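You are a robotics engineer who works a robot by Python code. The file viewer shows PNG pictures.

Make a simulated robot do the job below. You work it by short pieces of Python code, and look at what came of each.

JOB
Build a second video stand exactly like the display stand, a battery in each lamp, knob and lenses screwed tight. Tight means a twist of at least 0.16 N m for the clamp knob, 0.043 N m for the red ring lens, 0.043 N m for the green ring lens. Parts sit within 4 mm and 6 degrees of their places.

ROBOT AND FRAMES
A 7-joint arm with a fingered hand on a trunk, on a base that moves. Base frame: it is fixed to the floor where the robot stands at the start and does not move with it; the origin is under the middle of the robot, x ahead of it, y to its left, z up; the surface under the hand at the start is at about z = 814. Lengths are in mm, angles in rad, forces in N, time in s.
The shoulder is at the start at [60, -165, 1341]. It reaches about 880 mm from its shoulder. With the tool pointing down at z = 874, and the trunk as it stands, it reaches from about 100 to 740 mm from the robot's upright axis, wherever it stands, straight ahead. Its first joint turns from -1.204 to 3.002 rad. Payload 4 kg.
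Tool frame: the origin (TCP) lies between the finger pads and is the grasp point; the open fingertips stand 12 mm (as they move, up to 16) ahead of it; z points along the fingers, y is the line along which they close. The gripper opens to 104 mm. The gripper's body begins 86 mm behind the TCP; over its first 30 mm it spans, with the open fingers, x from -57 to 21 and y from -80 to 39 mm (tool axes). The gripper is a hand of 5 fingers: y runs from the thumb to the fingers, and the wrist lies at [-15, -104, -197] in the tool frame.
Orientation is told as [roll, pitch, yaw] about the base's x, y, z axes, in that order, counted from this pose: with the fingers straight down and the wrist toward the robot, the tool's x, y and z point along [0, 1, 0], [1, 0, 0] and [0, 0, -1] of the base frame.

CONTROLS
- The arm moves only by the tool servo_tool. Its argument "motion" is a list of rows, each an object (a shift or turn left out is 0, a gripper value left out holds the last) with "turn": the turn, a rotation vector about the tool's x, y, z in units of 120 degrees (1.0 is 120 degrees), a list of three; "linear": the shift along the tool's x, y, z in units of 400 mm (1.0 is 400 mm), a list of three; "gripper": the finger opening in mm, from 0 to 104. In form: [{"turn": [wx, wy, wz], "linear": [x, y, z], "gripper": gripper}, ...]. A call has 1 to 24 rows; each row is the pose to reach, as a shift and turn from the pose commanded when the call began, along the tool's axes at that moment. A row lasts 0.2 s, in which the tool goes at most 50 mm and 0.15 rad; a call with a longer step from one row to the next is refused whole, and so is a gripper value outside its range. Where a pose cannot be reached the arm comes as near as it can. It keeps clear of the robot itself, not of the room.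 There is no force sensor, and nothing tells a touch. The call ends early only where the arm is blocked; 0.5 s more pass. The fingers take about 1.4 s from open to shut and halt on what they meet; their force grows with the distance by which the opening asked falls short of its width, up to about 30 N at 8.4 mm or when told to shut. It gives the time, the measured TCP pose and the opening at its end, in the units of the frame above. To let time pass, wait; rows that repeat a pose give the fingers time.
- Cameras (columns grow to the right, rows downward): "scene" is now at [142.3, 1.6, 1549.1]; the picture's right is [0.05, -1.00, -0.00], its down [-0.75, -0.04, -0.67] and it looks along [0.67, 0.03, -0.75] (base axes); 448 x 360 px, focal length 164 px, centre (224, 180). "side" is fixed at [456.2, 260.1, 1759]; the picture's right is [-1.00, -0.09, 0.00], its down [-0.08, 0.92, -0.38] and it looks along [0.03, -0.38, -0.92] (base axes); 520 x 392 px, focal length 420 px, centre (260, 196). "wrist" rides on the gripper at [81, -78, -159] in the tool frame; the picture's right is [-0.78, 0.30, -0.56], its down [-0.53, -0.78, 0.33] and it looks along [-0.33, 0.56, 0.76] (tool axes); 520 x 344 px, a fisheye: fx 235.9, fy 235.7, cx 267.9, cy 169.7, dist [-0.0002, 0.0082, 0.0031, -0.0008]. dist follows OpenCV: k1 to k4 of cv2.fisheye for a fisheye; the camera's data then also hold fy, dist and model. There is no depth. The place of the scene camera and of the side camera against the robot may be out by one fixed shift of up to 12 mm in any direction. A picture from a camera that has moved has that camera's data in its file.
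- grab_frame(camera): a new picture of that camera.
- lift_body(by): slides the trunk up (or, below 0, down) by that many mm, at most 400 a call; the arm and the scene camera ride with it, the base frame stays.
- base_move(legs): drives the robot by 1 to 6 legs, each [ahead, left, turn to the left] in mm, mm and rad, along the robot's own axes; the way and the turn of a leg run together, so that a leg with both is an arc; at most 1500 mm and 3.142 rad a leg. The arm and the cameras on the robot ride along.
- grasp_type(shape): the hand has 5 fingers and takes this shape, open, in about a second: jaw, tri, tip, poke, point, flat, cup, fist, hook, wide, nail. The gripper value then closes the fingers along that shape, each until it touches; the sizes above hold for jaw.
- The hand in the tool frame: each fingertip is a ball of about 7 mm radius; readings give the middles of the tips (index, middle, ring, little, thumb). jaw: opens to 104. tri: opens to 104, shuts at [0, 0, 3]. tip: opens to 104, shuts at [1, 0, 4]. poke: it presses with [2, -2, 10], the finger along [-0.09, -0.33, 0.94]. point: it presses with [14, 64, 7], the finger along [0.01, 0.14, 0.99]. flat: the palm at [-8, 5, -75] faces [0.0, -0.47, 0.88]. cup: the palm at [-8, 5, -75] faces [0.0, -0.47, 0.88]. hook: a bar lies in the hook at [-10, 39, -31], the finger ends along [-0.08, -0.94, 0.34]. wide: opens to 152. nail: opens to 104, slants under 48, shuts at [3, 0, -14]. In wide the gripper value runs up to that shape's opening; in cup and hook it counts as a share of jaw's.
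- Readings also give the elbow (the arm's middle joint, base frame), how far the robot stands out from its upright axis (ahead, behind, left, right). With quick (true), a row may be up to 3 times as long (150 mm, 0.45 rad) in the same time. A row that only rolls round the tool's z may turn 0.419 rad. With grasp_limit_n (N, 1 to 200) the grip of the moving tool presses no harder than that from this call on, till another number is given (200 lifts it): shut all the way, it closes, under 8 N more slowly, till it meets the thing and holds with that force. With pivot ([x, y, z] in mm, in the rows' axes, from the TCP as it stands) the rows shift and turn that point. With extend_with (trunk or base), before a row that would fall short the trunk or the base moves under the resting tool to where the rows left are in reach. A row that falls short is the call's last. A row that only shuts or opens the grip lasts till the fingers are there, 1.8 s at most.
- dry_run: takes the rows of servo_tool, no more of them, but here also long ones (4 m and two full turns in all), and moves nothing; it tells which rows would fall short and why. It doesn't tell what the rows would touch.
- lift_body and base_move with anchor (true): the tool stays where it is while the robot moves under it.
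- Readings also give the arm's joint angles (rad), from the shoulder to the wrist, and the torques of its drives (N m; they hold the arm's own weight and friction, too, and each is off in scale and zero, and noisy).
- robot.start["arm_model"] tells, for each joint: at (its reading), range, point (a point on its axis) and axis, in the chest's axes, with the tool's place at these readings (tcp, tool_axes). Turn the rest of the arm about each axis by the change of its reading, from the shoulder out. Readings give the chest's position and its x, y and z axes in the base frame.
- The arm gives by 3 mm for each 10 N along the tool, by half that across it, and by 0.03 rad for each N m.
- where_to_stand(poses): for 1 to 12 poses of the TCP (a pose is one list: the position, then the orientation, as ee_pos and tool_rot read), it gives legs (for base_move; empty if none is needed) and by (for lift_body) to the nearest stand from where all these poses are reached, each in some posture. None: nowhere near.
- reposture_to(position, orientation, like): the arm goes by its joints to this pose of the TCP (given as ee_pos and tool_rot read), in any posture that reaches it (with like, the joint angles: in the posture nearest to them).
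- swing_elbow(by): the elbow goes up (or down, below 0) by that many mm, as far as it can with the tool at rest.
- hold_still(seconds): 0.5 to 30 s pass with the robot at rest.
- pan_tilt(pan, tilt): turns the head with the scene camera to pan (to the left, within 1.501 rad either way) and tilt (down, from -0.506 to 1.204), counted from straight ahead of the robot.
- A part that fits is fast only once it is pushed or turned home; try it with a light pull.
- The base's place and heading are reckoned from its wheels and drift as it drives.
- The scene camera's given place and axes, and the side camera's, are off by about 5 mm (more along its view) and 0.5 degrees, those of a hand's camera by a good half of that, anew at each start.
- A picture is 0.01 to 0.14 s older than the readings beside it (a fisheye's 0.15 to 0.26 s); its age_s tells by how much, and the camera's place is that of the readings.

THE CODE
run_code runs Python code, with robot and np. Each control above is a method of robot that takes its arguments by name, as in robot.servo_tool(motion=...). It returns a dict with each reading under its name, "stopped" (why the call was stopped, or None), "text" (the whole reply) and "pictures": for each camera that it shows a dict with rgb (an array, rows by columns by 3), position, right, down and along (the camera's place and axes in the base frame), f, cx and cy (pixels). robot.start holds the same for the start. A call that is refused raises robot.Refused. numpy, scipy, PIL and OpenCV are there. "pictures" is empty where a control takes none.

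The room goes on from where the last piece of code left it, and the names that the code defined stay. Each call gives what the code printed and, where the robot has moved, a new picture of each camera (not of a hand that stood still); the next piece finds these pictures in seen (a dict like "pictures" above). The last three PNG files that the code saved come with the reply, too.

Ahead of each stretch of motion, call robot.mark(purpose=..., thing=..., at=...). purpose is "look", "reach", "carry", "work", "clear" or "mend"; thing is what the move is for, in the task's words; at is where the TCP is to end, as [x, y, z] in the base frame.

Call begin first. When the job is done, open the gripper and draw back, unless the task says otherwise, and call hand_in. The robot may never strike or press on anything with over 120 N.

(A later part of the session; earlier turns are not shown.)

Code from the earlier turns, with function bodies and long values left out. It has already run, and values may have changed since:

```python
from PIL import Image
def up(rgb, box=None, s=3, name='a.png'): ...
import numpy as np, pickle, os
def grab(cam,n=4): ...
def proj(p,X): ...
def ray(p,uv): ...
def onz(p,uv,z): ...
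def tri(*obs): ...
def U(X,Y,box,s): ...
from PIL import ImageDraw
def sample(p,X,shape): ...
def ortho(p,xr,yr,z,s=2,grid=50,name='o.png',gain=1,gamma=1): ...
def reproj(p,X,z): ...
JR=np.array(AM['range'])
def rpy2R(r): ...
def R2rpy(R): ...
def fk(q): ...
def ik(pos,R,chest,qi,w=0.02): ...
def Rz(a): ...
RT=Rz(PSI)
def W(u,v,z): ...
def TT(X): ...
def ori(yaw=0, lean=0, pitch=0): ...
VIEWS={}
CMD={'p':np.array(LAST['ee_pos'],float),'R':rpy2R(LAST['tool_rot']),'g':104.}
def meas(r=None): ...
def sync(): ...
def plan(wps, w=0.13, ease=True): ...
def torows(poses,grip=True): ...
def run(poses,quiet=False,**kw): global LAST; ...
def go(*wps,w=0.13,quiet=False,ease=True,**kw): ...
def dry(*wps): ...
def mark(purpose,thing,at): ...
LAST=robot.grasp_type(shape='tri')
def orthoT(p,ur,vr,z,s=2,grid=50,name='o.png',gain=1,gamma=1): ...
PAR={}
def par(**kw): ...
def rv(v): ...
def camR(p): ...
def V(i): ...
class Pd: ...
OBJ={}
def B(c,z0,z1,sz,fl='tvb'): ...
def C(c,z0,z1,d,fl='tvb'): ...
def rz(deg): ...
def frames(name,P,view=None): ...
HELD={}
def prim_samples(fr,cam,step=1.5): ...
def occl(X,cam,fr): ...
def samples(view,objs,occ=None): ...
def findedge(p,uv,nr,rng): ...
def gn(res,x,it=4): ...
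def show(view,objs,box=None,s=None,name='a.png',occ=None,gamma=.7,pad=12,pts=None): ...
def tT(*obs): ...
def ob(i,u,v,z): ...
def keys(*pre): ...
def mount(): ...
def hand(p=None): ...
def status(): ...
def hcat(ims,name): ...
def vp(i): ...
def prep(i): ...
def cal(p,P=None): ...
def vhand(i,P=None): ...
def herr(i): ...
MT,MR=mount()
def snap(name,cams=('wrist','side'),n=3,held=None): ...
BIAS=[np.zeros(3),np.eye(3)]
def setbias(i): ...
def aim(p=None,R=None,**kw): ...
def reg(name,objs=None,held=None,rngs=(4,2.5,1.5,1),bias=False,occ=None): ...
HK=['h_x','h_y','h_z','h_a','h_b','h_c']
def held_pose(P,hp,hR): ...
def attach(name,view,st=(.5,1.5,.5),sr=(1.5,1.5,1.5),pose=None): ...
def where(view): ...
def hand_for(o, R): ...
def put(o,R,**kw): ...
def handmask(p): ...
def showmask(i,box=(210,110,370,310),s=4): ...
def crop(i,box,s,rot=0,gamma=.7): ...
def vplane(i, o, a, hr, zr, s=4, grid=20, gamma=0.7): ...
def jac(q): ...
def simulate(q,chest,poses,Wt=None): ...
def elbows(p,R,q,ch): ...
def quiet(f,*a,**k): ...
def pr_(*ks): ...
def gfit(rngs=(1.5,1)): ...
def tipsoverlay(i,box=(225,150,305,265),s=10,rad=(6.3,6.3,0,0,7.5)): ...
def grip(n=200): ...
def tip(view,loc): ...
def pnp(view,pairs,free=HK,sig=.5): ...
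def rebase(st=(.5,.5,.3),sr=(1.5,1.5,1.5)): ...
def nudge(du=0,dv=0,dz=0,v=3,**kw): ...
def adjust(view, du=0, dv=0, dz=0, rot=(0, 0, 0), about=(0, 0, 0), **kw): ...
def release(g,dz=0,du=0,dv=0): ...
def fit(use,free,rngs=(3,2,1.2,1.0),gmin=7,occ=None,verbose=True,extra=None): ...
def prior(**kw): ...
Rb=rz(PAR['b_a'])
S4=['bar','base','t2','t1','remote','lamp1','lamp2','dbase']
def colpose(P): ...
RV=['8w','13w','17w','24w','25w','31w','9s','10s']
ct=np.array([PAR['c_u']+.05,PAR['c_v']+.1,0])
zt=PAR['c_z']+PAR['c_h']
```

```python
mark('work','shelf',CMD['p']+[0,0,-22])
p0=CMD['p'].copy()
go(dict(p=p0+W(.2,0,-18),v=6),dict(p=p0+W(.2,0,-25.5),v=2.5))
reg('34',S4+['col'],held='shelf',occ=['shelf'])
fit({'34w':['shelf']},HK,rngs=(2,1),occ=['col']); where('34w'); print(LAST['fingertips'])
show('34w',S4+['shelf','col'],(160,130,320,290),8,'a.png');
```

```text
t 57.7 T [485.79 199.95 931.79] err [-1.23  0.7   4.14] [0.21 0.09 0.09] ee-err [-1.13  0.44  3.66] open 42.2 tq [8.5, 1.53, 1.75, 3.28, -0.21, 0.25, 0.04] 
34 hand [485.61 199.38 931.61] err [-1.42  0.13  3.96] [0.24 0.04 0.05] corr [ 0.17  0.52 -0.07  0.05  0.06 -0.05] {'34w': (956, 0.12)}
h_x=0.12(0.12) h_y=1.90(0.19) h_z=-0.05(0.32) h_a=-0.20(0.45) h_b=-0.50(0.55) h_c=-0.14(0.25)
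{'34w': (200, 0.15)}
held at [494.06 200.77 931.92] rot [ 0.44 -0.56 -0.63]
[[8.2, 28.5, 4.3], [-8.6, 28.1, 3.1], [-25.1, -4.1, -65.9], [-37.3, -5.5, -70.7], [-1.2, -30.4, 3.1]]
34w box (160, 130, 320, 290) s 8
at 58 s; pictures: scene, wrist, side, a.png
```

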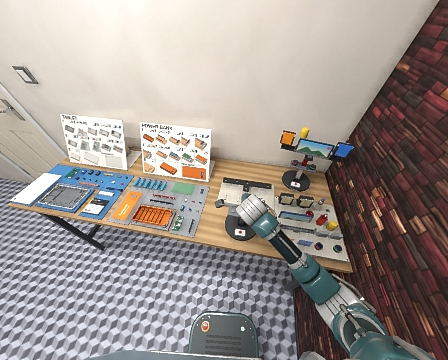

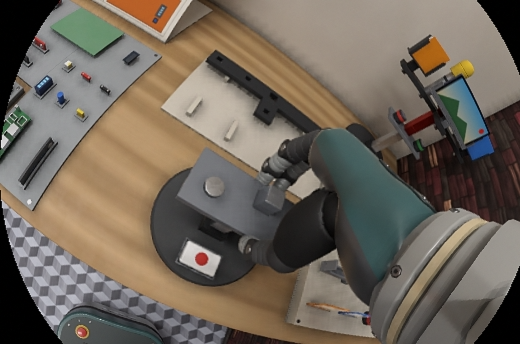

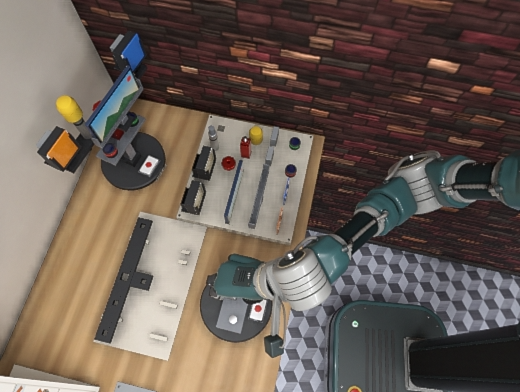

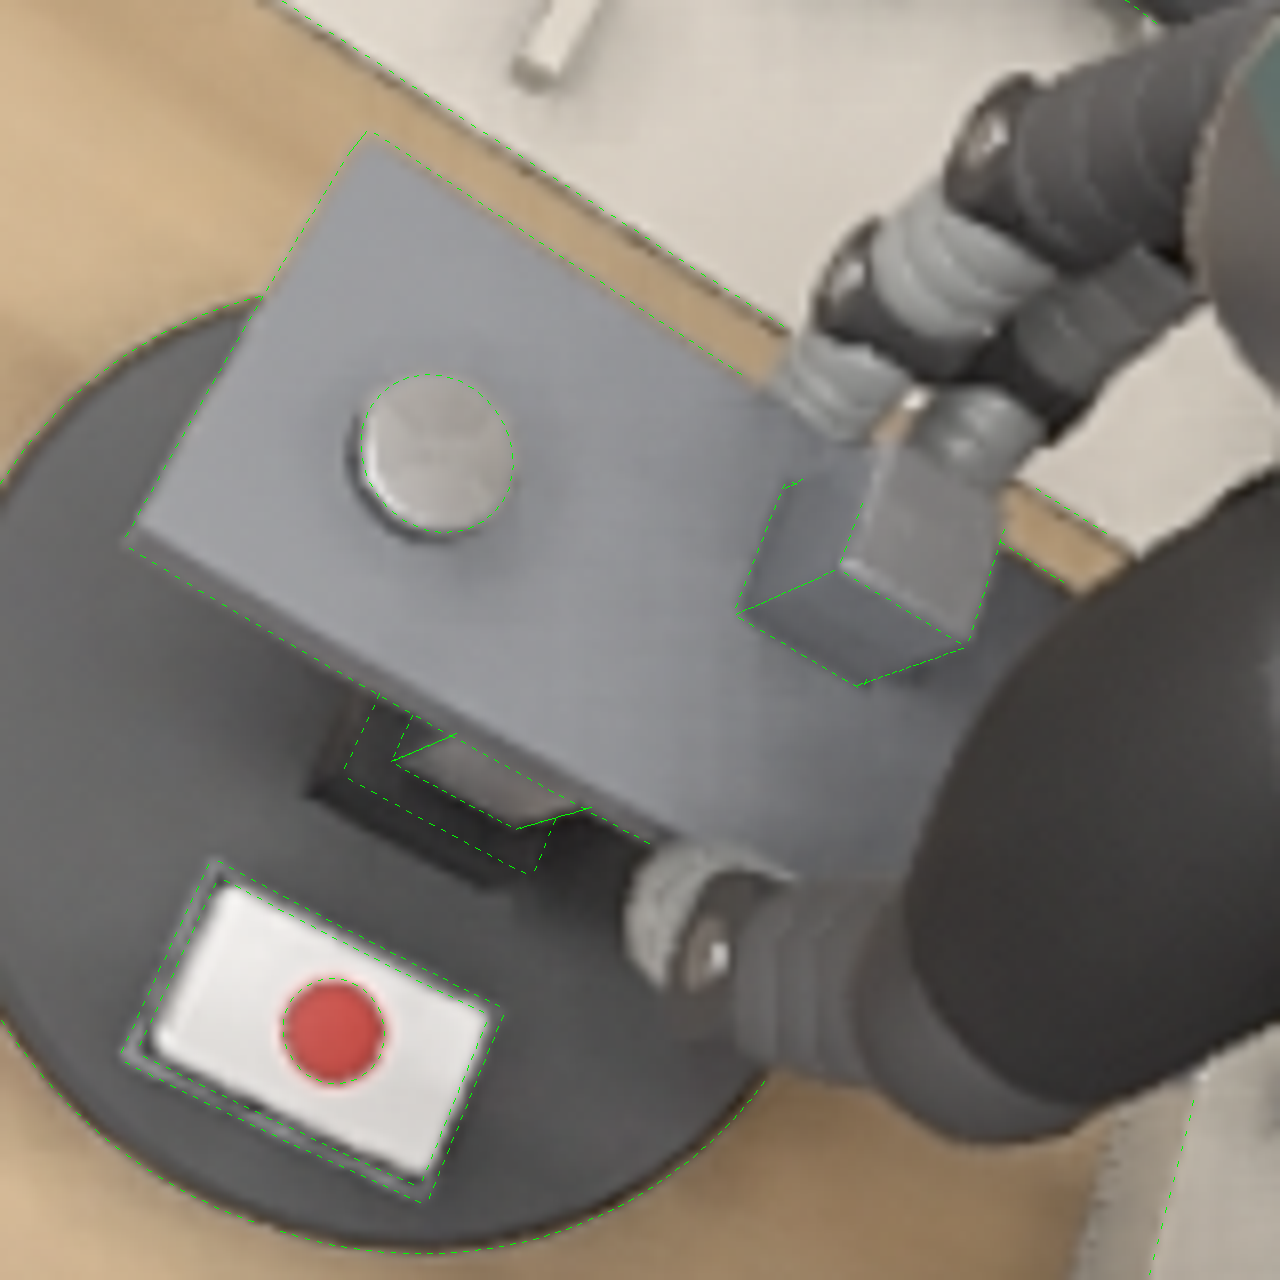

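```python
nudge(0,0,3.5+2.7,v=3)
reg('35',S4+['col'],held='shelf',occ=['shelf'])
fit({'35w':['shelf']},HK,rngs=(2,1),occ=['col']); where('35w')
# the display's heights in the same calibration
par(ds_z=933,db_z=1024,dl_H=(19,2))
OBJ['dshelf']=lambda P:((P.d_u,P.d_v,P.ds_z),rz(P.d_a),[B((-P.sh_o,0),-P.sh_T,0,(P.sh_W,P.sh_L),'tvbs'),C((-12,44),0,P.dl_H,P.l_D,'tvbs'),C((-12,-44),0,P.dl_H,P.l_D,'tvbs'),B((0,0),0,P.db_z-P.ds_z-10,(P.r_S,)*2,'vs')])
OBJ['dbar']=lambda P:((P.d_u,P.d_v,P.db_z),rz(P.d_a),OBJ['bar'](P)[2][:2])
fit({v:['dshelf','dbar'] for v in('3w','4w','9w','10w','8w','13w')},['ds_z','db_z','dl_H','d_u','d_v','d_a'],rngs=(2.5,1.5,1))
hcat([show('9w',['dshelf','dbar'],(215,0,360,140),5,None),show('3w',['dshelf','dbar'],(370,20,500,200),5,None)],'a.png')
```

```text
t 58.7 T [485.87 200.01 933.02] err [-1.15  0.76 -0.83] [0.14 0.3  0.08] ee-err [-1.24  1.24  0.26] open 41.7 tq [12.15, 2.21, 3.58, 5.91, -0.75, 0.49, 0.04] 
35 hand [485.73 199.83 932.98] err [-1.3   0.58 -0.87] [0.18 0.26 0.06] corr [-0.02  0.61  0.5   0.04  0.03  0.04] {'35w': (937, 0.12)}
h_x=-0.09(0.13) h_y=1.47(0.19) h_z=0.10(0.32) h_a=-0.01(0.47) h_b=-0.46(0.55) h_c=1.15(0.25)
{'35w': (199, 0.15)}
held at [493.74 201.02 933.11] rot [ 0.57 -0.31  0.67]
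ds_z=933.76(0.08) db_z=1024.13(0.06) dl_H=19.34(0.14) d_u=834.52(0.10) d_v=-83.08(0.08) d_a=-11.96(0.11)
{'3w': (530, 0.17), '4w': (522, 0.18), '9w': (410, 0.21), '10w': (378, 0.25), '8w': (343, 0.19), '13w': (173, 0.16)}
9w box (215, 0, 360, 140) s 5
3w box (370, 20, 500, 200) s 5
at 59 s; pictures: scene, wrist, side, a.png
```

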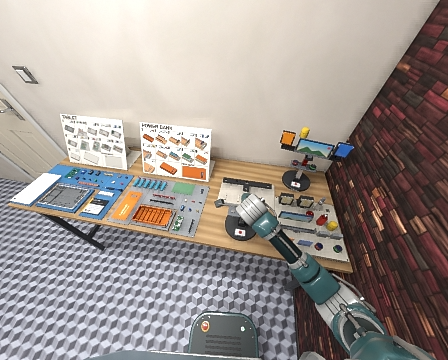

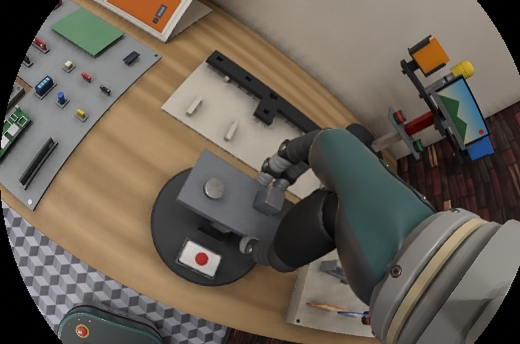

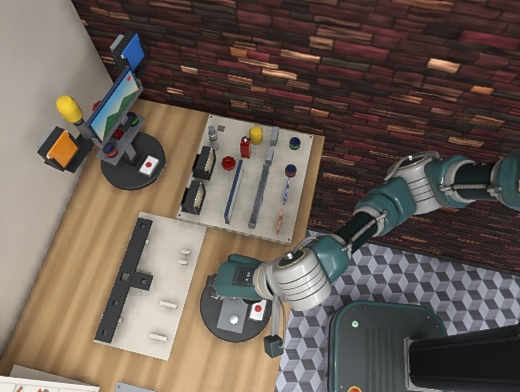

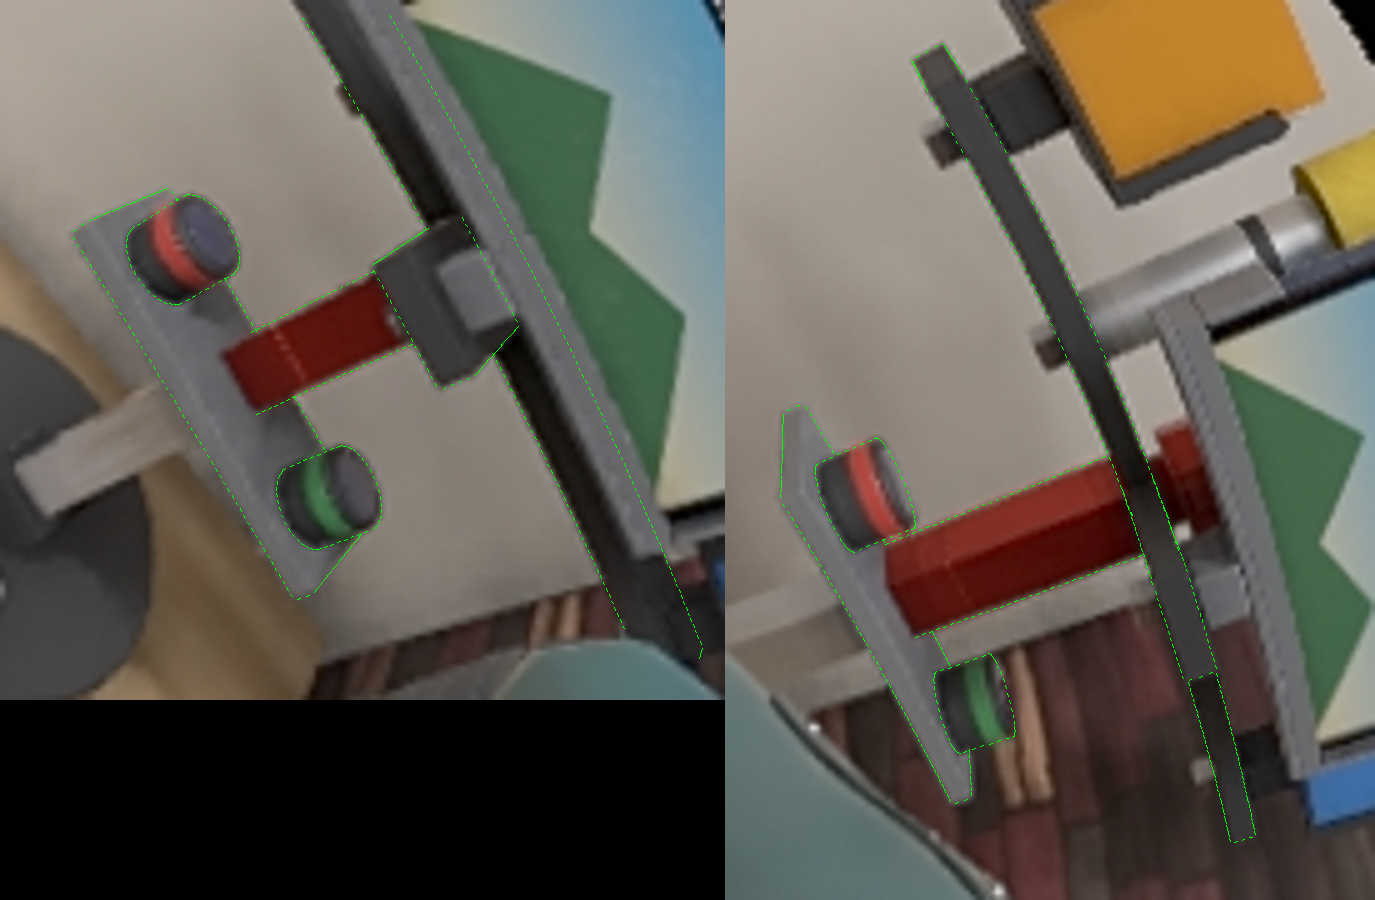

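```python
nudge(0,0,2.5,v=2.5)
reg('36',S4+['col'],held='shelf',occ=['shelf'])
fit({'36w':['shelf']},HK,rngs=(2,1),occ=['col']); where('36w')
hcat([crop(i,(240,170,300,230),8) for i in('34w','35w','36w')],'a.png')
```

```text
t 59.3 T [484.28 199.29 937.37] err [-2.74  0.04  1.02] [0.31 0.31 0.01] ee-err [-1.15 -0.16  1.56] open 41.7 tq [12.38, 1.21, 3.55, 5.81, -0.56, 0.37, 0.01] 
36 hand [485.64 199.38 936.11] err [-1.38  0.13 -0.23] [0.31 0.27 0.08] corr [-0.78  0.23  1.38  0.08 -0.02  0.02] {'36w': (939, 0.14)}
h_x=0.12(0.13) h_y=1.52(0.19) h_z=-0.01(0.32) h_a=-0.38(0.46) h_b=-0.36(0.56) h_c=0.95(0.24)
{'36w': (200, 0.18)}
held at [493.71 200.78 936.35] rot [ 0.33 -0.2   0.49]
at 59 s; pictures: scene, wrist, side, a.png
```

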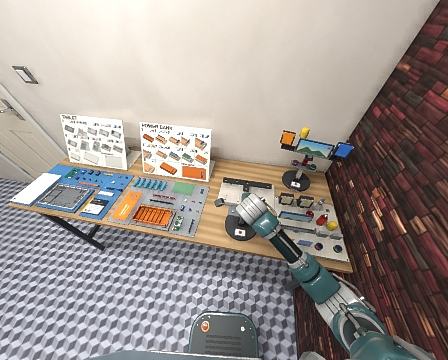

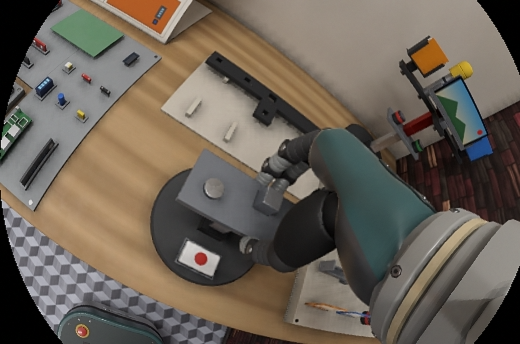

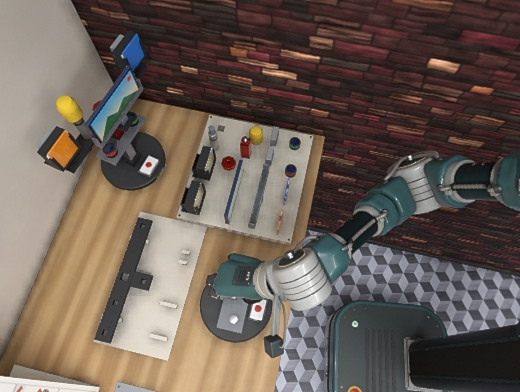

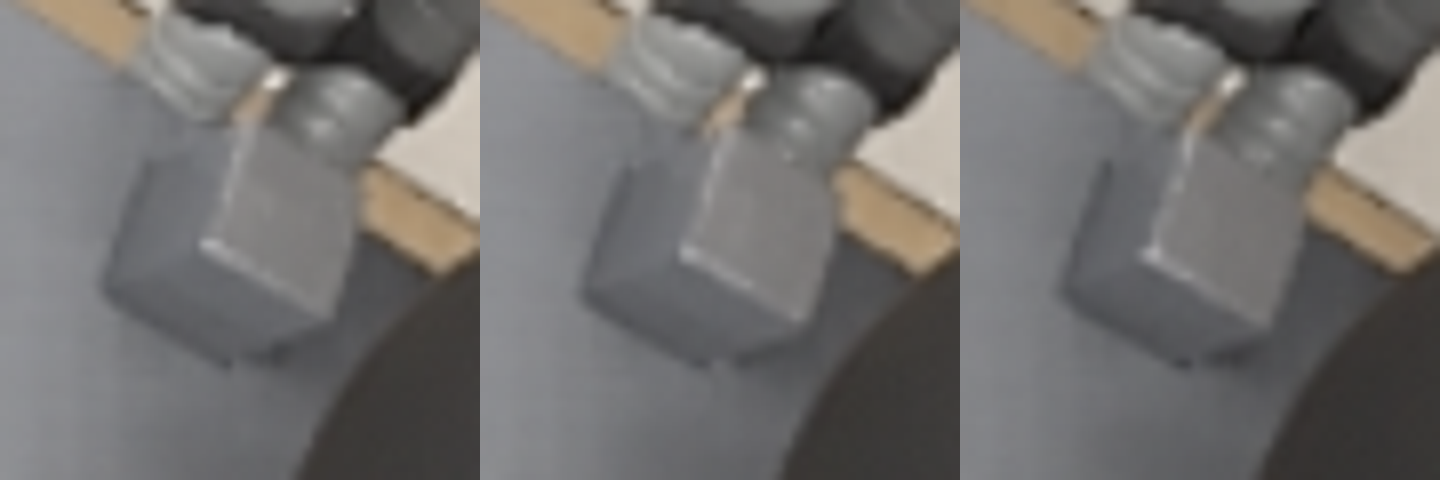

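```python
a=adjust('36w',.2,.1,8,(0,0,-1.2),(0,0,0),v=5)
go(a,dict(p=a['p']+[0,0,-10],v=5),dict(p=a['p']+[0,0,-18.5],v=2.5),grasp_limit_n=24)
reg('37',S4+['col'],held='shelf',occ=['shelf'])
fit({'37w':['shelf']},HK,rngs=(2,1),occ=['col']); where('37w'); print(LAST['fingertips'])
hcat([crop(i,(240,170,300,230),8) for i in('34w','35w','37w')],'a.png')
```

```text
t 61.2 T [485.36 199.73 931.73] err [-1.84  0.22  5.89] [ 0.31 -0.13  0.01] ee-err [-1.08  1.52  6.16] open 38.4 tq [7.05, 1.37, 0.97, 1.69, 0.14, 0.2, 0.04] 
37 hand [485.76 199.81 931.56] err [-1.44  0.29  5.71] [ 0.29 -0.12  0.06] corr [ 0.23  0.54  0.41  0.08  0.02 -0.07] {'37w': (943, 0.12)}
h_x=-0.05(0.12) h_y=1.88(0.18) h_z=-0.02(0.31) h_a=0.06(0.44) h_b=-0.63(0.56) h_c=0.59(0.22)
{'37w': (203, 0.15)}
held at [494.2  200.86 931.86] rot [ 0.74 -0.86 -1.1 ]
[[7.3, 26.7, 3.7], [-9.3, 26.2, 3.2], [-25.1, -4.1, -65.9], [-37.3, -5.5, -70.7], [-0.9, -29.0, 3.3]]
at 61 s; pictures: scene, wrist, side, a.png
```

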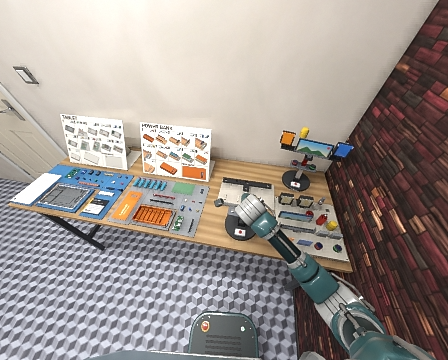

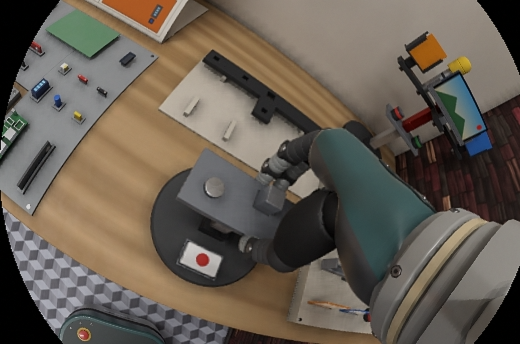

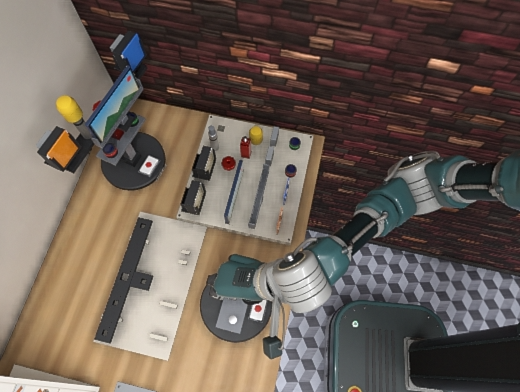

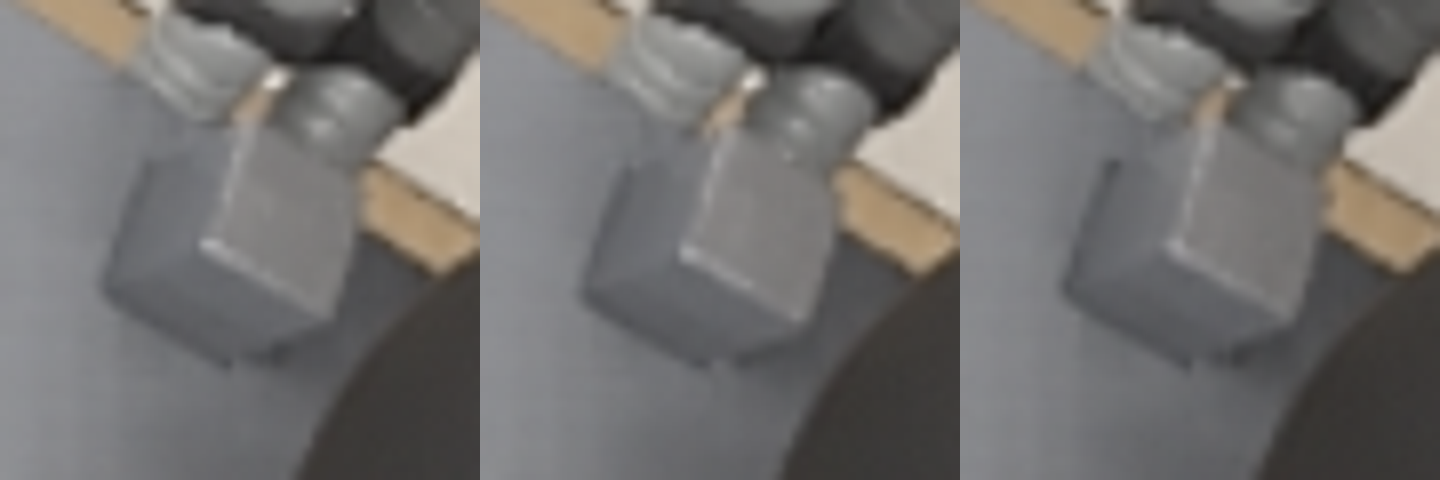

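```python
nudge(0,0,8.8,v=3)
reg('38',S4+['col'],held='shelf',occ=['shelf'])
fit({'38w':['shelf']},HK,rngs=(2,1),occ=['col']); where('38w'); print(TT(CMD['p']))
hcat([crop(i,(240,170,300,230),8) for i in('37w','38w','36w')],'a.png')
```

```text
t 62.1 T [484.41 199.75 933.71] err [-2.79  0.24 -0.93] [0.01 0.3  0.05] ee-err [-1.14 -0.31 -0.34] open 38.1 tq [11.6, 1.85, 3.12, 6.14, -0.48, 0.42, 0.08] 
38 hand [485.5  199.92 933.08] err [-1.7   0.4  -1.56] [0.15 0.31 0.07] corr [-0.43  0.07  0.68  0.07 -0.06  0.04] {'38w': (950, 0.12)}
h_x=0.30(0.13) h_y=1.46(0.17) h_z=0.16(0.30) h_a=-1.50(0.44) h_b=-0.47(0.56) h_c=0.22(0.23)
{'38w': (205, 0.15)}
held at [493.53 201.33 933.15] rot [-0.96 -0.24 -1.45]
[487.2  199.52 934.64]
at 62 s; pictures: scene, wrist, side, a.png
```

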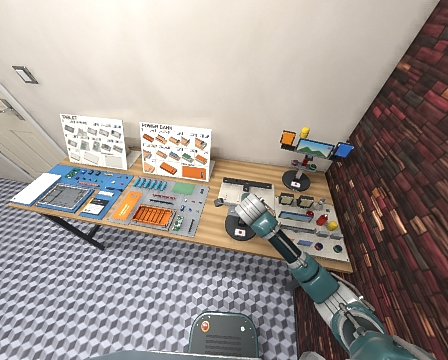

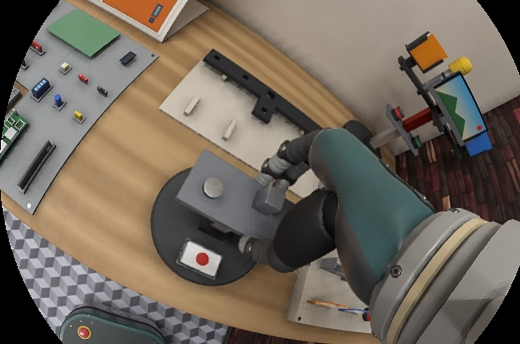

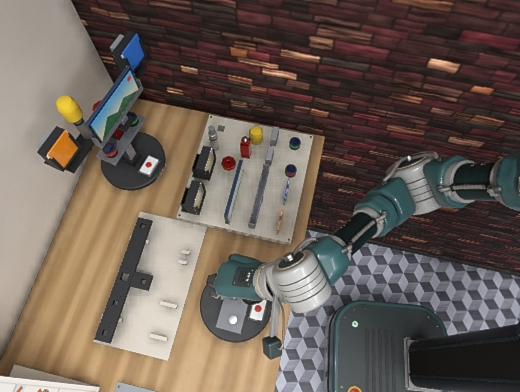

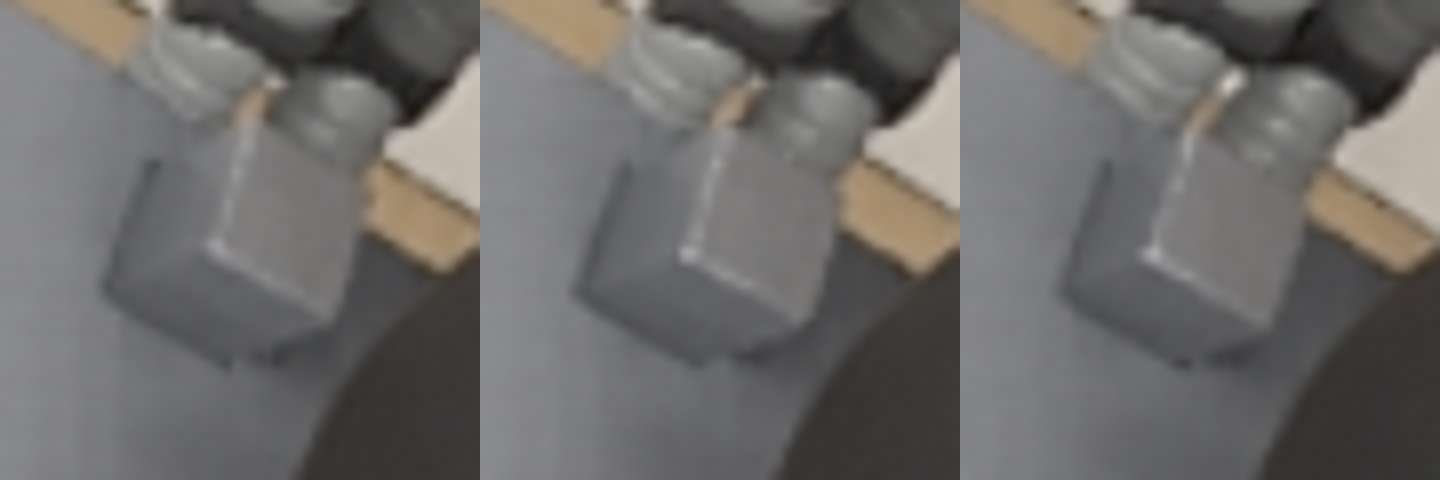

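```python
def toolcam():
    c=dict(VIEWS['7w']); c['position']=MT+MR@np.array([PAR['wt'+a] for a in 'xyz']); c['_R']=MR@rv(np.radians([PAR['wr'+a] for a in 'xyz'])); return c
TC=toolcam()
def toolplane(i,x,yr=(-70,70),zr=(-110,20),s=5):
    ys=np.arange(yr[0],yr[1],1/s); zs_=np.arange(zr[0],zr[1],1/s)
    X=np.stack(np.broadcast_arrays(x+0*ys[None,:],ys[None,:],zs_[:,None]),-1).astype(float); c=dict(TC); c['f32']=VIEWS[i]['f32']
    im=Image.fromarray((255*np.clip(sample(c,X,X.shape[:2])/255,0,1)**.6).astype(np.uint8)); d=ImageDraw.Draw(im,'RGBA')
    for y in range(yr[0],yr[1],10): d.line([((y-yr[0])*s,0),((y-yr[0])*s,im.height)],fill=(0,255,255,70)); d.text(((y-yr[0])*s+2,2),str(y),fill='yellow')
    for z in range(zr[0],zr[1],10): d.line([(0,(z-zr[0])*s),(im.width,(z-zr[0])*s)],fill=(0,255,255,70)); d.text((2,(z-zr[0])*s),str(z),fill='yellow')
    return im
hcat([toolplane('6w',9),toolplane('6w',-9)],'a.png'); hcat([toolplane('10w',9),toolplane('10w',-9)],'b.png'); hcat([toolplane('6w',0),toolplane('10w',0)],'c.png')
```

```text
at 62 s; pictures: a.png, b.png, c.png
```

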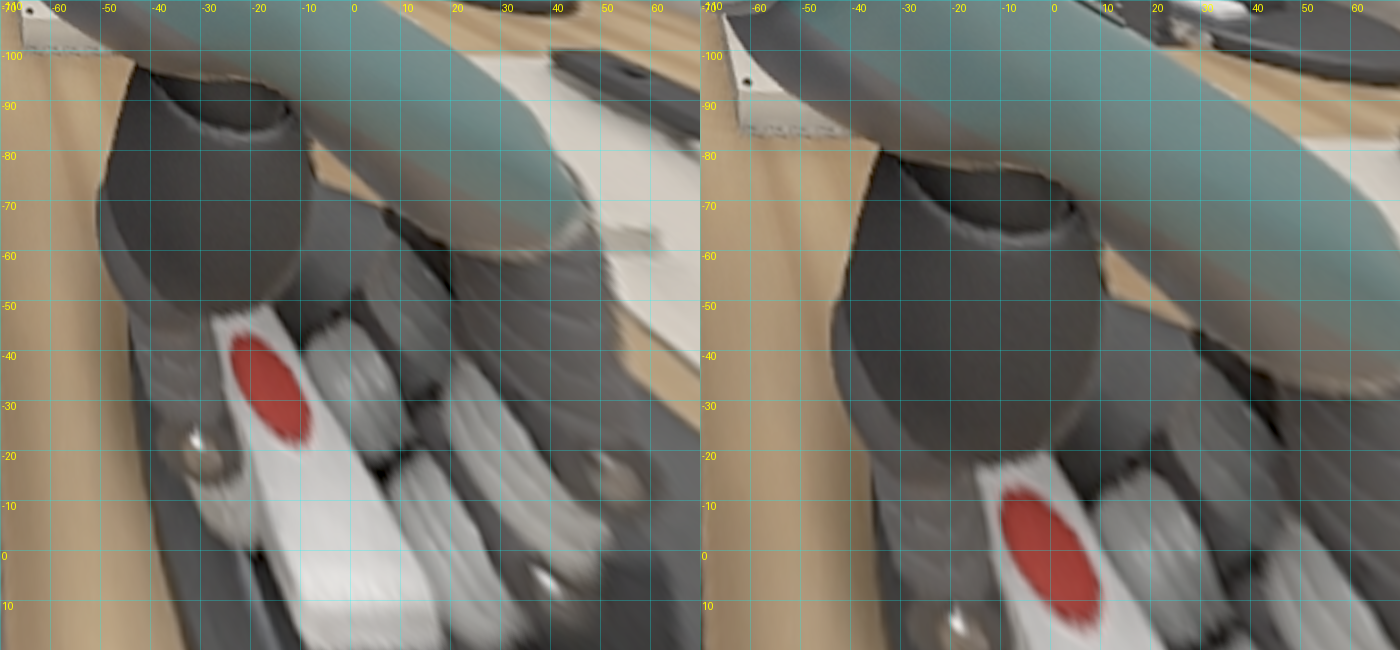

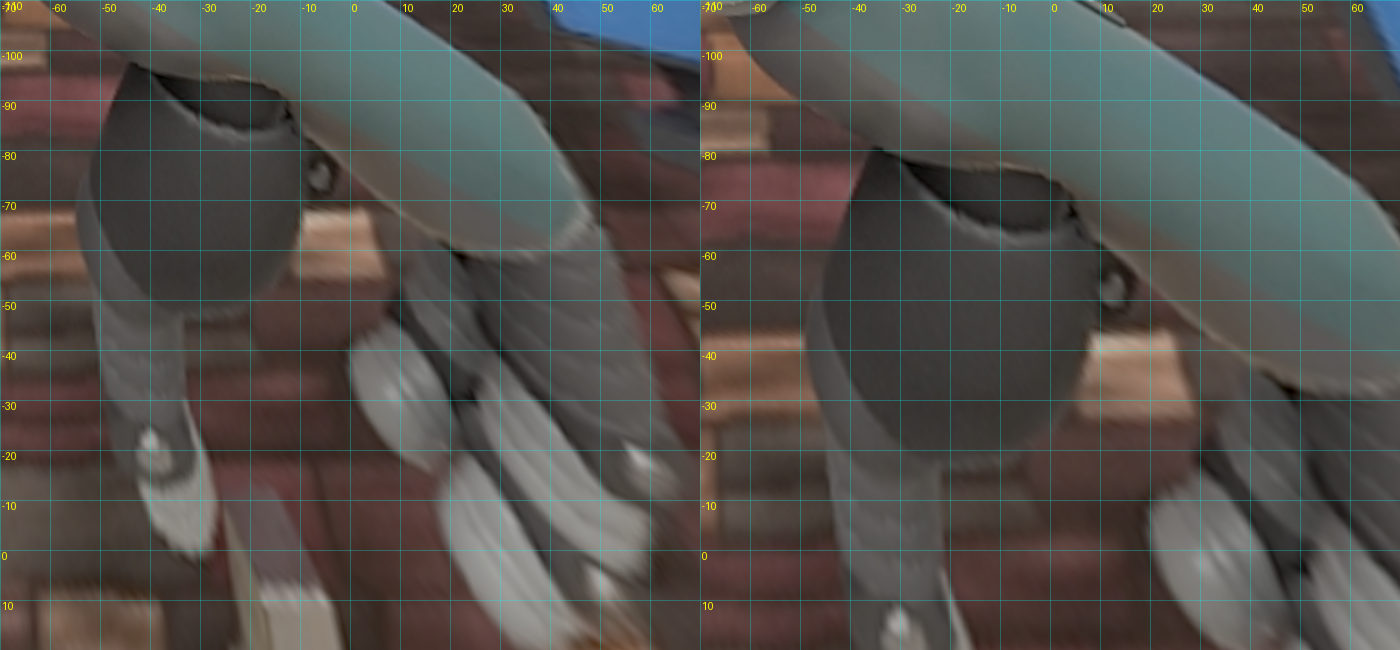

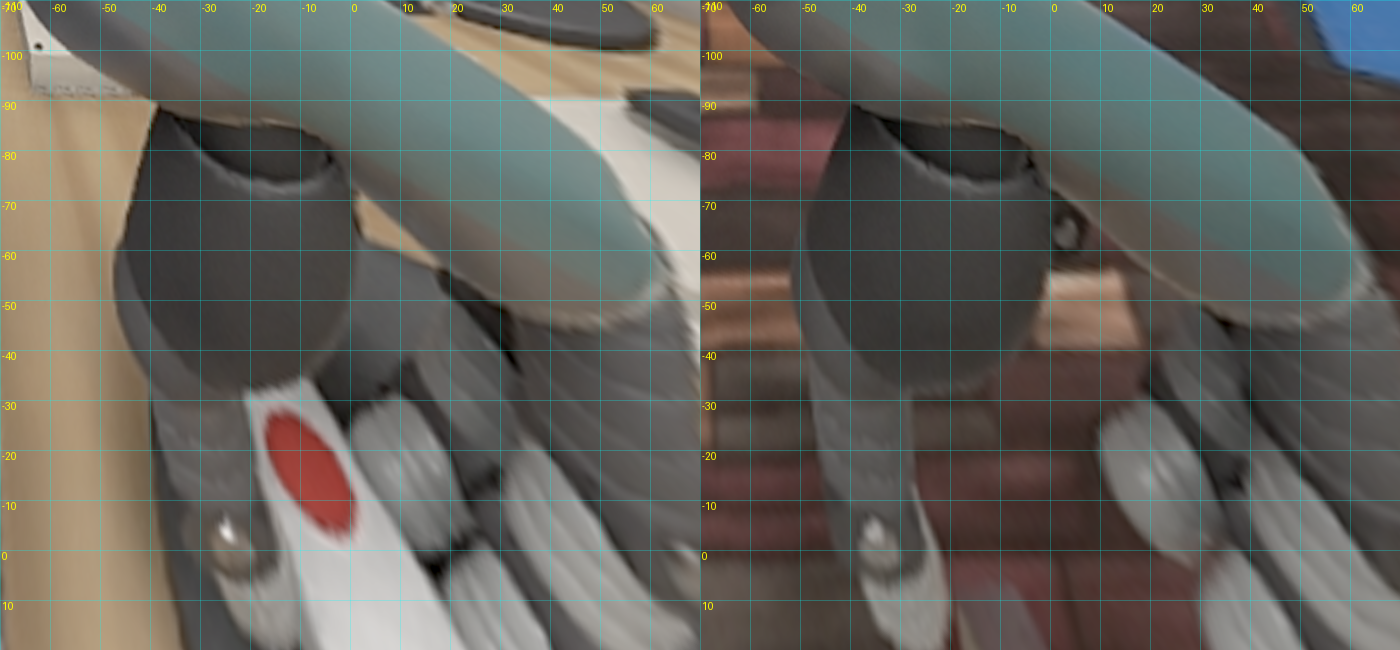

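```python
def studs():
    o=np.array([PAR['sh_u'],PAR['sh_v'],PAR['sh_z']]); R=rz(PAR['sh_a']); return o+R@[-12,44,0],o+R@[-12,-44,0]
p0=CMD['p'].copy()
mark('clear','shelf',p0+[0,0,45])
go(dict(p=p0+[0,0,-3.2],v=3),quiet=True)
release(60,.6)
HELD.clear()
par(sh_u=(493.95,.5),sh_v=(200.95,.5),sh_z=(933,1),sh_a=(-.87,1))
ch=np.array(LAST['chest position'])
mark('reach','red ring lens',W(PAR['lr_u'],PAR['lr_v'],841))
go(dict(p=CMD['p']+[0,0,42],b=15),dict(p=W(470,110,985),g=50))
S5=['bar','base','t2','t1','remote','lamp1','lamp2','dbase','red','mic','lensR','lensG']
reg('39',S5,occ=['shelf','col'])
fit({'39w':['shelf'],'39s':['shelf']},['sh_u','sh_v','sh_z','sh_a'],rngs=(2,1),occ=['col'])
for st in studs():
    for a0,a1 in((0,130),(0,-130)):
        qs=simulate(LAST['joint angles'],ch,plan([dict(p=RT@st+[0,0,19],R=ori(0))])+[(RT@st+[0,0,19],ori(a),0) for a in np.linspace(a0,a1,14)])[-14:]
        for a,q in list(zip(np.linspace(a0,a1,14),qs))[::2]+[(a1,qs[-1])]: print(round(a),q,TT(fk(q)[2][3]+ch),'' if ((q>JR[:,0])&(q<JR[:,1])).all() else 'LIMIT')
hcat([show('39w',S5+['shelf','col'],(60,110,330,344),4,None),show('39s',['shelf','col','base'],(190,260,290,350),6,None)],'a.png');
```

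```text
t 65.8 T [467.81 110.74 987.17] err [-2.19  0.74  2.17] [0.12 0.28 0.09] ee-err [-1.99  1.45  2.3 ] open 49.6 tq [10.77, 4.39, 3.48, 4.62, -0.53, 0.47, 0.04] 
39 hand [467.87 111.77 987.12] err [-2.13  1.77  2.12] [0.21 0.28 0.07] corr [-0.37 -0.24 -0.16  0.   -0.06  0.08] {'39w': (1018, 0.11)}
sh_u=494.14(0.13) sh_v=200.92(0.09) sh_z=933.01(0.31) sh_a=-1.71(0.11)
{'39w': (304, 0.22), '39s': (159, 0.21)}
0 [ 0.4   0.29 -0.76  1.91 -0.02 -1.59  0.92] [ 215.41  -23.96 1042.25] 
20 [ 0.43  0.42 -0.77  1.93  0.23 -1.4   0.65] [ 223.29  -62.53 1057.83] 
40 [ 0.48  0.52 -0.79  1.9   0.53 -1.22  0.33] [ 237.08  -92.18 1079.34] 
60 [ 0.57  0.58 -0.83  1.81  0.86 -1.12 -0.07] [ 255.47 -107.56 1101.58] 
80 [ 0.66  0.58 -0.87  1.69  1.17 -1.14 -0.52] [ 275.6  -105.28 1117.79] 
100 [ 0.75  0.54 -0.91  1.54  1.39 -1.27 -0.93] [ 296.88  -87.97 1128.61] 
120 [ 0.83  0.46 -0.95  1.38  1.51 -1.45 -1.29] [ 319.    -61.41 1139.86] 
130 [ 0.88  0.42 -0.98  1.3   1.55 -1.54 -1.45] [ 329.57  -46.05 1146.41] 
0 [ 0.4   0.29 -0.76  1.91 -0.02 -1.59  0.92] [ 215.41  -23.96 1042.25] 
-20 [ 0.4   0.17 -0.75  1.84 -0.22 -1.78  1.14] [ 212.57   18.71 1034.54] 
-40 [ 0.41  0.04 -0.72  1.72 -0.37 -1.95  1.36] [ 213.49   61.7  1034.75] 
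-60 [ 0.45 -0.08 -0.66  1.58 -0.49 -2.09  1.58] [ 217.2   102.52 1042.06] LIMIT
-80 [ 0.49 -0.19 -0.55  1.42 -0.56 -2.2   1.81] [ 223.48  139.39 1055.46] LIMIT
-100 [ 0.55 -0.29 -0.4   1.26 -0.61 -2.27  2.07] [ 232.57  170.46 1073.67] LIMIT
-120 [ 0.62 -0.37 -0.21  1.11 -0.63 -2.32  2.35] [ 244.32  193.69 1094.43] LIMIT
-130 [ 0.66 -0.4  -0.1   1.06 -0.62 -2.33  2.5 ] [ 250.7   201.9  1104.66] LIMIT
0 [ 0.29  0.51 -0.62  2.04  0.11 -1.51  0.86] [ 186.13  -97.86 1054.52] 
20 [ 0.31  0.64 -0.63  2.03  0.37 -1.3   0.58] [ 190.88 -135.57 1078.59] 
40 [ 0.38  0.74 -0.67  1.97  0.69 -1.12  0.23] [ 203.04 -161.99 1105.47] 
60 [ 0.47  0.79 -0.73  1.87  1.03 -1.05 -0.22] [ 220.68 -172.05 1126.57] 
80 [ 0.57  0.78 -0.77  1.74  1.32 -1.12 -0.68] [ 241.4  -164.89 1136.  ] 
100 [ 0.66  0.72 -0.81  1.6   1.5  -1.3  -1.07] [ 265.55 -145.95 1140.23] 
120 [ 0.76  0.64 -0.87  1.45  1.58 -1.5  -1.4 ] [ 291.44 -120.73 1146.07] 
130 [ 0.81  0.6  -0.91  1.39  1.59 -1.6  -1.55] [ 303.9  -106.92 1150.07] 
0 [ 0.29  0.51 -0.62  2.04  0.11 -1.51  0.86] [ 186.13  -97.86 1054.52] 
-20 [ 0.3   0.37 -0.63  1.99 -0.1  -1.73  1.09] [ 187.86  -54.39 1037.78] 
-40 [ 0.32  0.24 -0.62  1.9  -0.28 -1.92  1.3 ] [ 193.97   -9.83 1029.56] 
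-60 [ 0.36  0.11 -0.57  1.78 -0.41 -2.08  1.49] [ 202.57   32.83 1029.12] LIMIT
-80 [ 0.41 -0.   -0.49  1.64 -0.51 -2.21  1.7 ] [ 212.56   72.01 1035.14] LIMIT
-100 [ 0.46 -0.11 -0.37  1.49 -0.57 -2.31  1.93] [ 223.6   106.73 1046.36] LIMIT
-120 [ 0.52 -0.2  -0.21  1.36 -0.62 -2.37  2.18] [ 235.63  135.92 1061.46] LIMIT
-130 [ 0.55 -0.24 -0.11  1.3  -0.63 -2.39  2.31] [ 241.89  148.09 1069.91] LIMIT
39w box (60, 110, 330, 344) s 4
39s box (190, 260, 290, 350) s 6
at 66 s; pictures: scene, wrist, side, a.png
```

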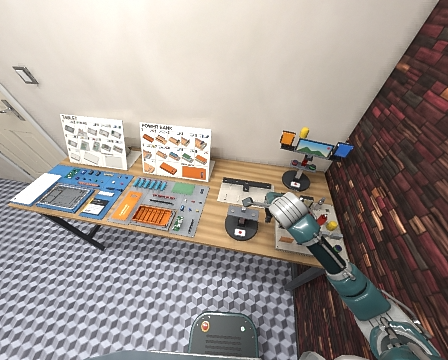

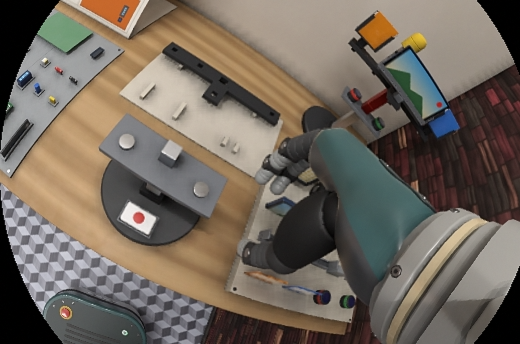

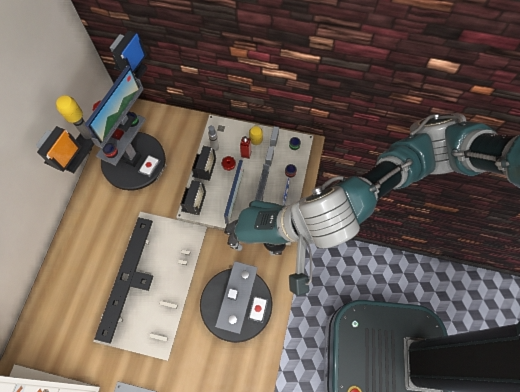

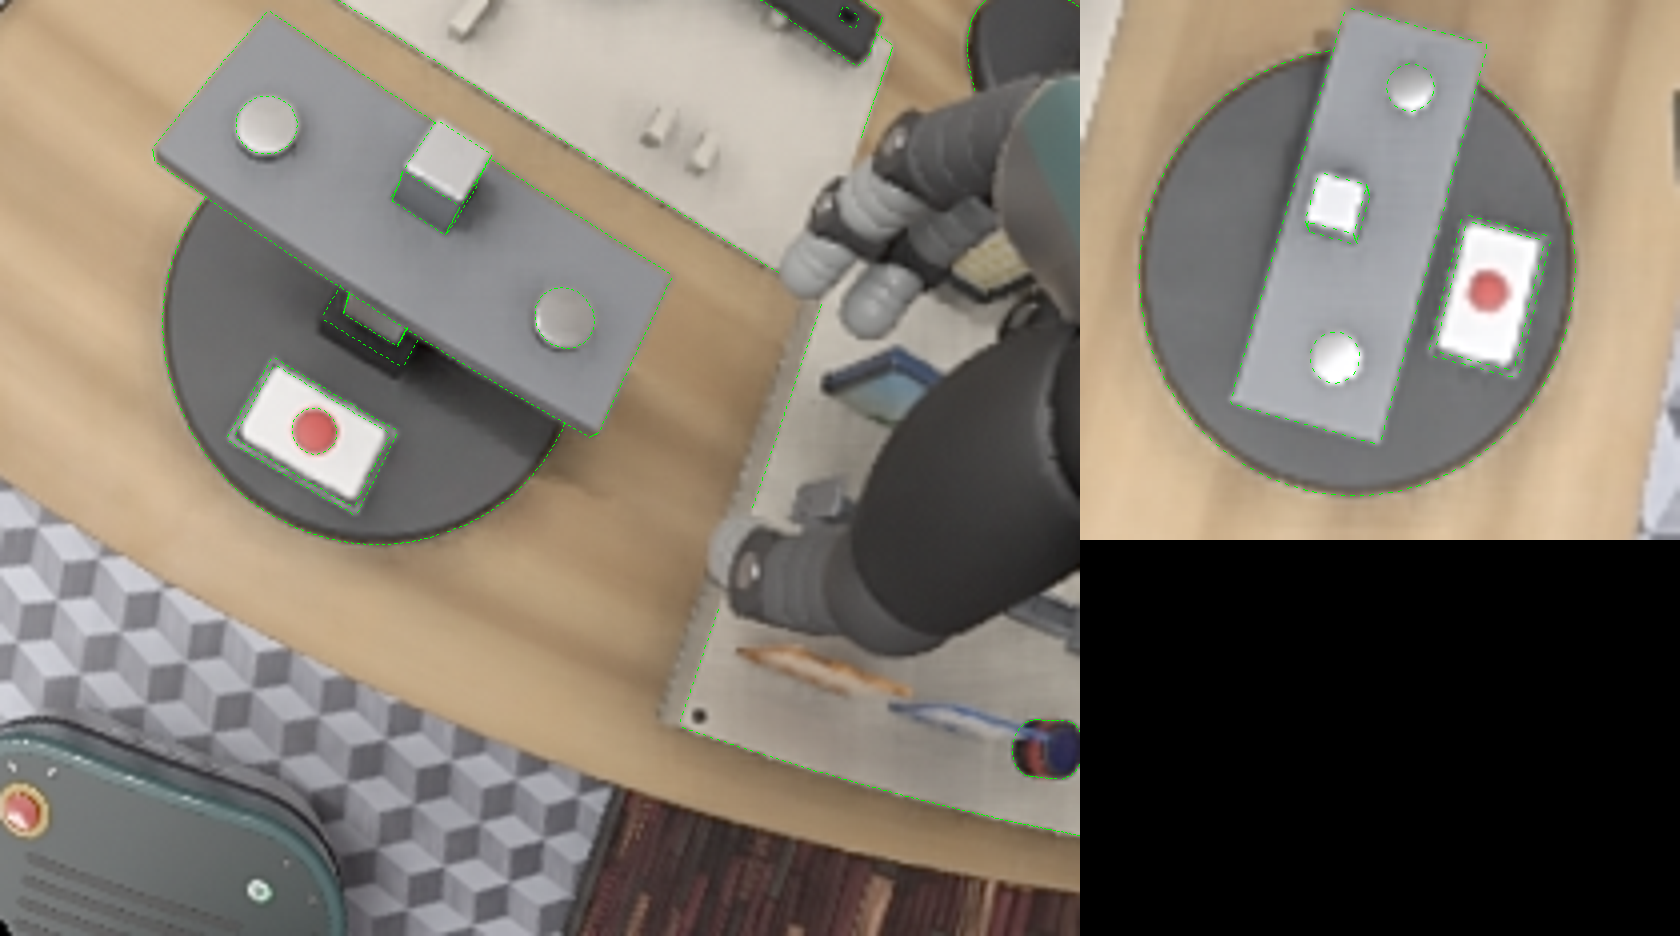

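```python
def predict(*wps,q=None,ch=None):
    ch=np.array(LAST['chest position']) if ch is None else ch
    qs=simulate(q if q is not None else LAST['joint angles'],ch,plan(wps)); E=np.array([TT(fk(x)[2][3]+ch) for x in qs]); Wr=np.array([TT(fk(x)[2][5]+ch) for x in qs])
    mg=np.minimum(qs-JR[:,0],JR[:,1]-qs).min(0)
    print('end q',qs[-1],'elbow',E[-1],'min elbow v',E[:,1].min().round(),'min wrist v',Wr[:,1].min().round(),'limit margins',mg); return qs
print(TT(LAST['elbow']),LAST['joint angles'])
predict(dict(p=W(441,-133,900),R=ori(0)),dict(p=W(441,-133,841)))
qs=predict(dict(p=W(446,-200,900),R=ori(-10,10)),dict(p=W(446,-210,841)))
elbows(CMD['p'],CMD['R'],LAST['joint angles'],np.array(LAST['chest position']))
```

```text
[ 172.23 -134.37 1072.9 ] [0.237, 0.623, -0.508, 2.182, 0.215, -1.564, 0.867]
end q [-0.34  1.02 -0.17  1.77  0.5  -0.64  0.67] elbow [  60.76 -250.34 1166.04] min elbow v -268.0 min wrist v -148.0 limit margins [0.72 1.08 2.1  0.34 2.31 0.52 2.15]
end q [-0.33  1.02 -0.13  1.69  0.32 -0.77  0.8 ] elbow [  62.55 -249.94 1165.37] min elbow v -267.0 min wrist v -173.0 limit margins [0.75 1.07 2.09 0.34 2.47 0.5  2.14]
-12 [  93.36  111.42 1009.92] [ 0.06 -0.2   0.08  2.17 -0.21 -1.54 -0.03]
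-11 [  95.49   87.93 1006.02] [ 0.05 -0.13  0.03  2.17 -0.17 -1.56  0.05]
-10 [  98.59   64.34 1003.89] [ 0.05 -0.05 -0.01  2.17 -0.14 -1.57  0.12]
-9 [ 102.63   40.84 1003.56] [ 0.05  0.02 -0.05  2.17 -0.1  -1.58  0.2 ]
-8 [ 107.57   17.61 1005.01] [ 0.06  0.09 -0.1   2.17 -0.07 -1.59  0.28]
-7 [ 113.36   -5.15 1008.21] [ 0.07  0.16 -0.14  2.17 -0.03 -1.59  0.35]
-6 [ 119.94  -27.27 1013.12] [ 0.08  0.23 -0.19  2.17  0.01 -1.59  0.43]
-5 [ 127.25  -48.57 1019.66] [ 0.1   0.3  -0.24  2.17  0.05 -1.59  0.5 ]
-4 [ 135.21  -68.88 1027.76] [ 0.12  0.37 -0.28  2.17  0.08 -1.58  0.58]
-3 [ 143.72  -88.03 1037.28] [ 0.14  0.44 -0.34  2.17  0.12 -1.58  0.65]
-2 [ 152.68 -105.88 1048.08] [ 0.17  0.5  -0.39  2.17  0.15 -1.57  0.72]
-1 [ 161.97 -122.28 1059.98] [ 0.2   0.57 -0.45  2.17  0.18 -1.56  0.79]
1 [ 180.95 -150.31 1086.17] [ 0.28  0.68 -0.57  2.17  0.24 -1.53  0.93]
2 [ 190.42 -161.89 1100.02] [ 0.32  0.73 -0.64  2.17  0.27 -1.51  0.99]
3 [ 199.69 -171.84 1114.06] [ 0.37  0.78 -0.71  2.17  0.3  -1.49  1.05]
4 [ 208.66 -180.24 1128.07] [ 0.43  0.82 -0.78  2.17  0.32 -1.47  1.11]
5 [ 217.28 -187.2  1141.89] [ 0.49  0.86 -0.86  2.17  0.34 -1.46  1.16]
6 [ 225.5  -192.86 1155.41] [ 0.55  0.89 -0.94  2.17  0.36 -1.44  1.22]
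7 [ 233.33 -197.37 1168.57] [ 0.62  0.92 -1.02  2.17  0.38 -1.42  1.26]
8 [ 240.77 -200.86 1181.36] [ 0.68  0.94 -1.1   2.17  0.39 -1.4   1.31]
9 [ 247.87 -203.45 1193.8 ] [ 0.75  0.96 -1.18  2.17  0.41 -1.38  1.35]
10 [ 254.65 -205.26 1205.91] [ 0.82  0.97 -1.26  2.17  0.42 -1.36  1.4 ]
11 [ 261.17 -206.36 1217.77] [ 0.89  0.98 -1.35  2.17  0.43 -1.35  1.44]
12 [ 267.47 -206.81 1229.44] [ 0.97  0.99 -1.43  2.17  0.44 -1.33  1.48]
at 66 s; pictures: none, as the robot has not moved
```

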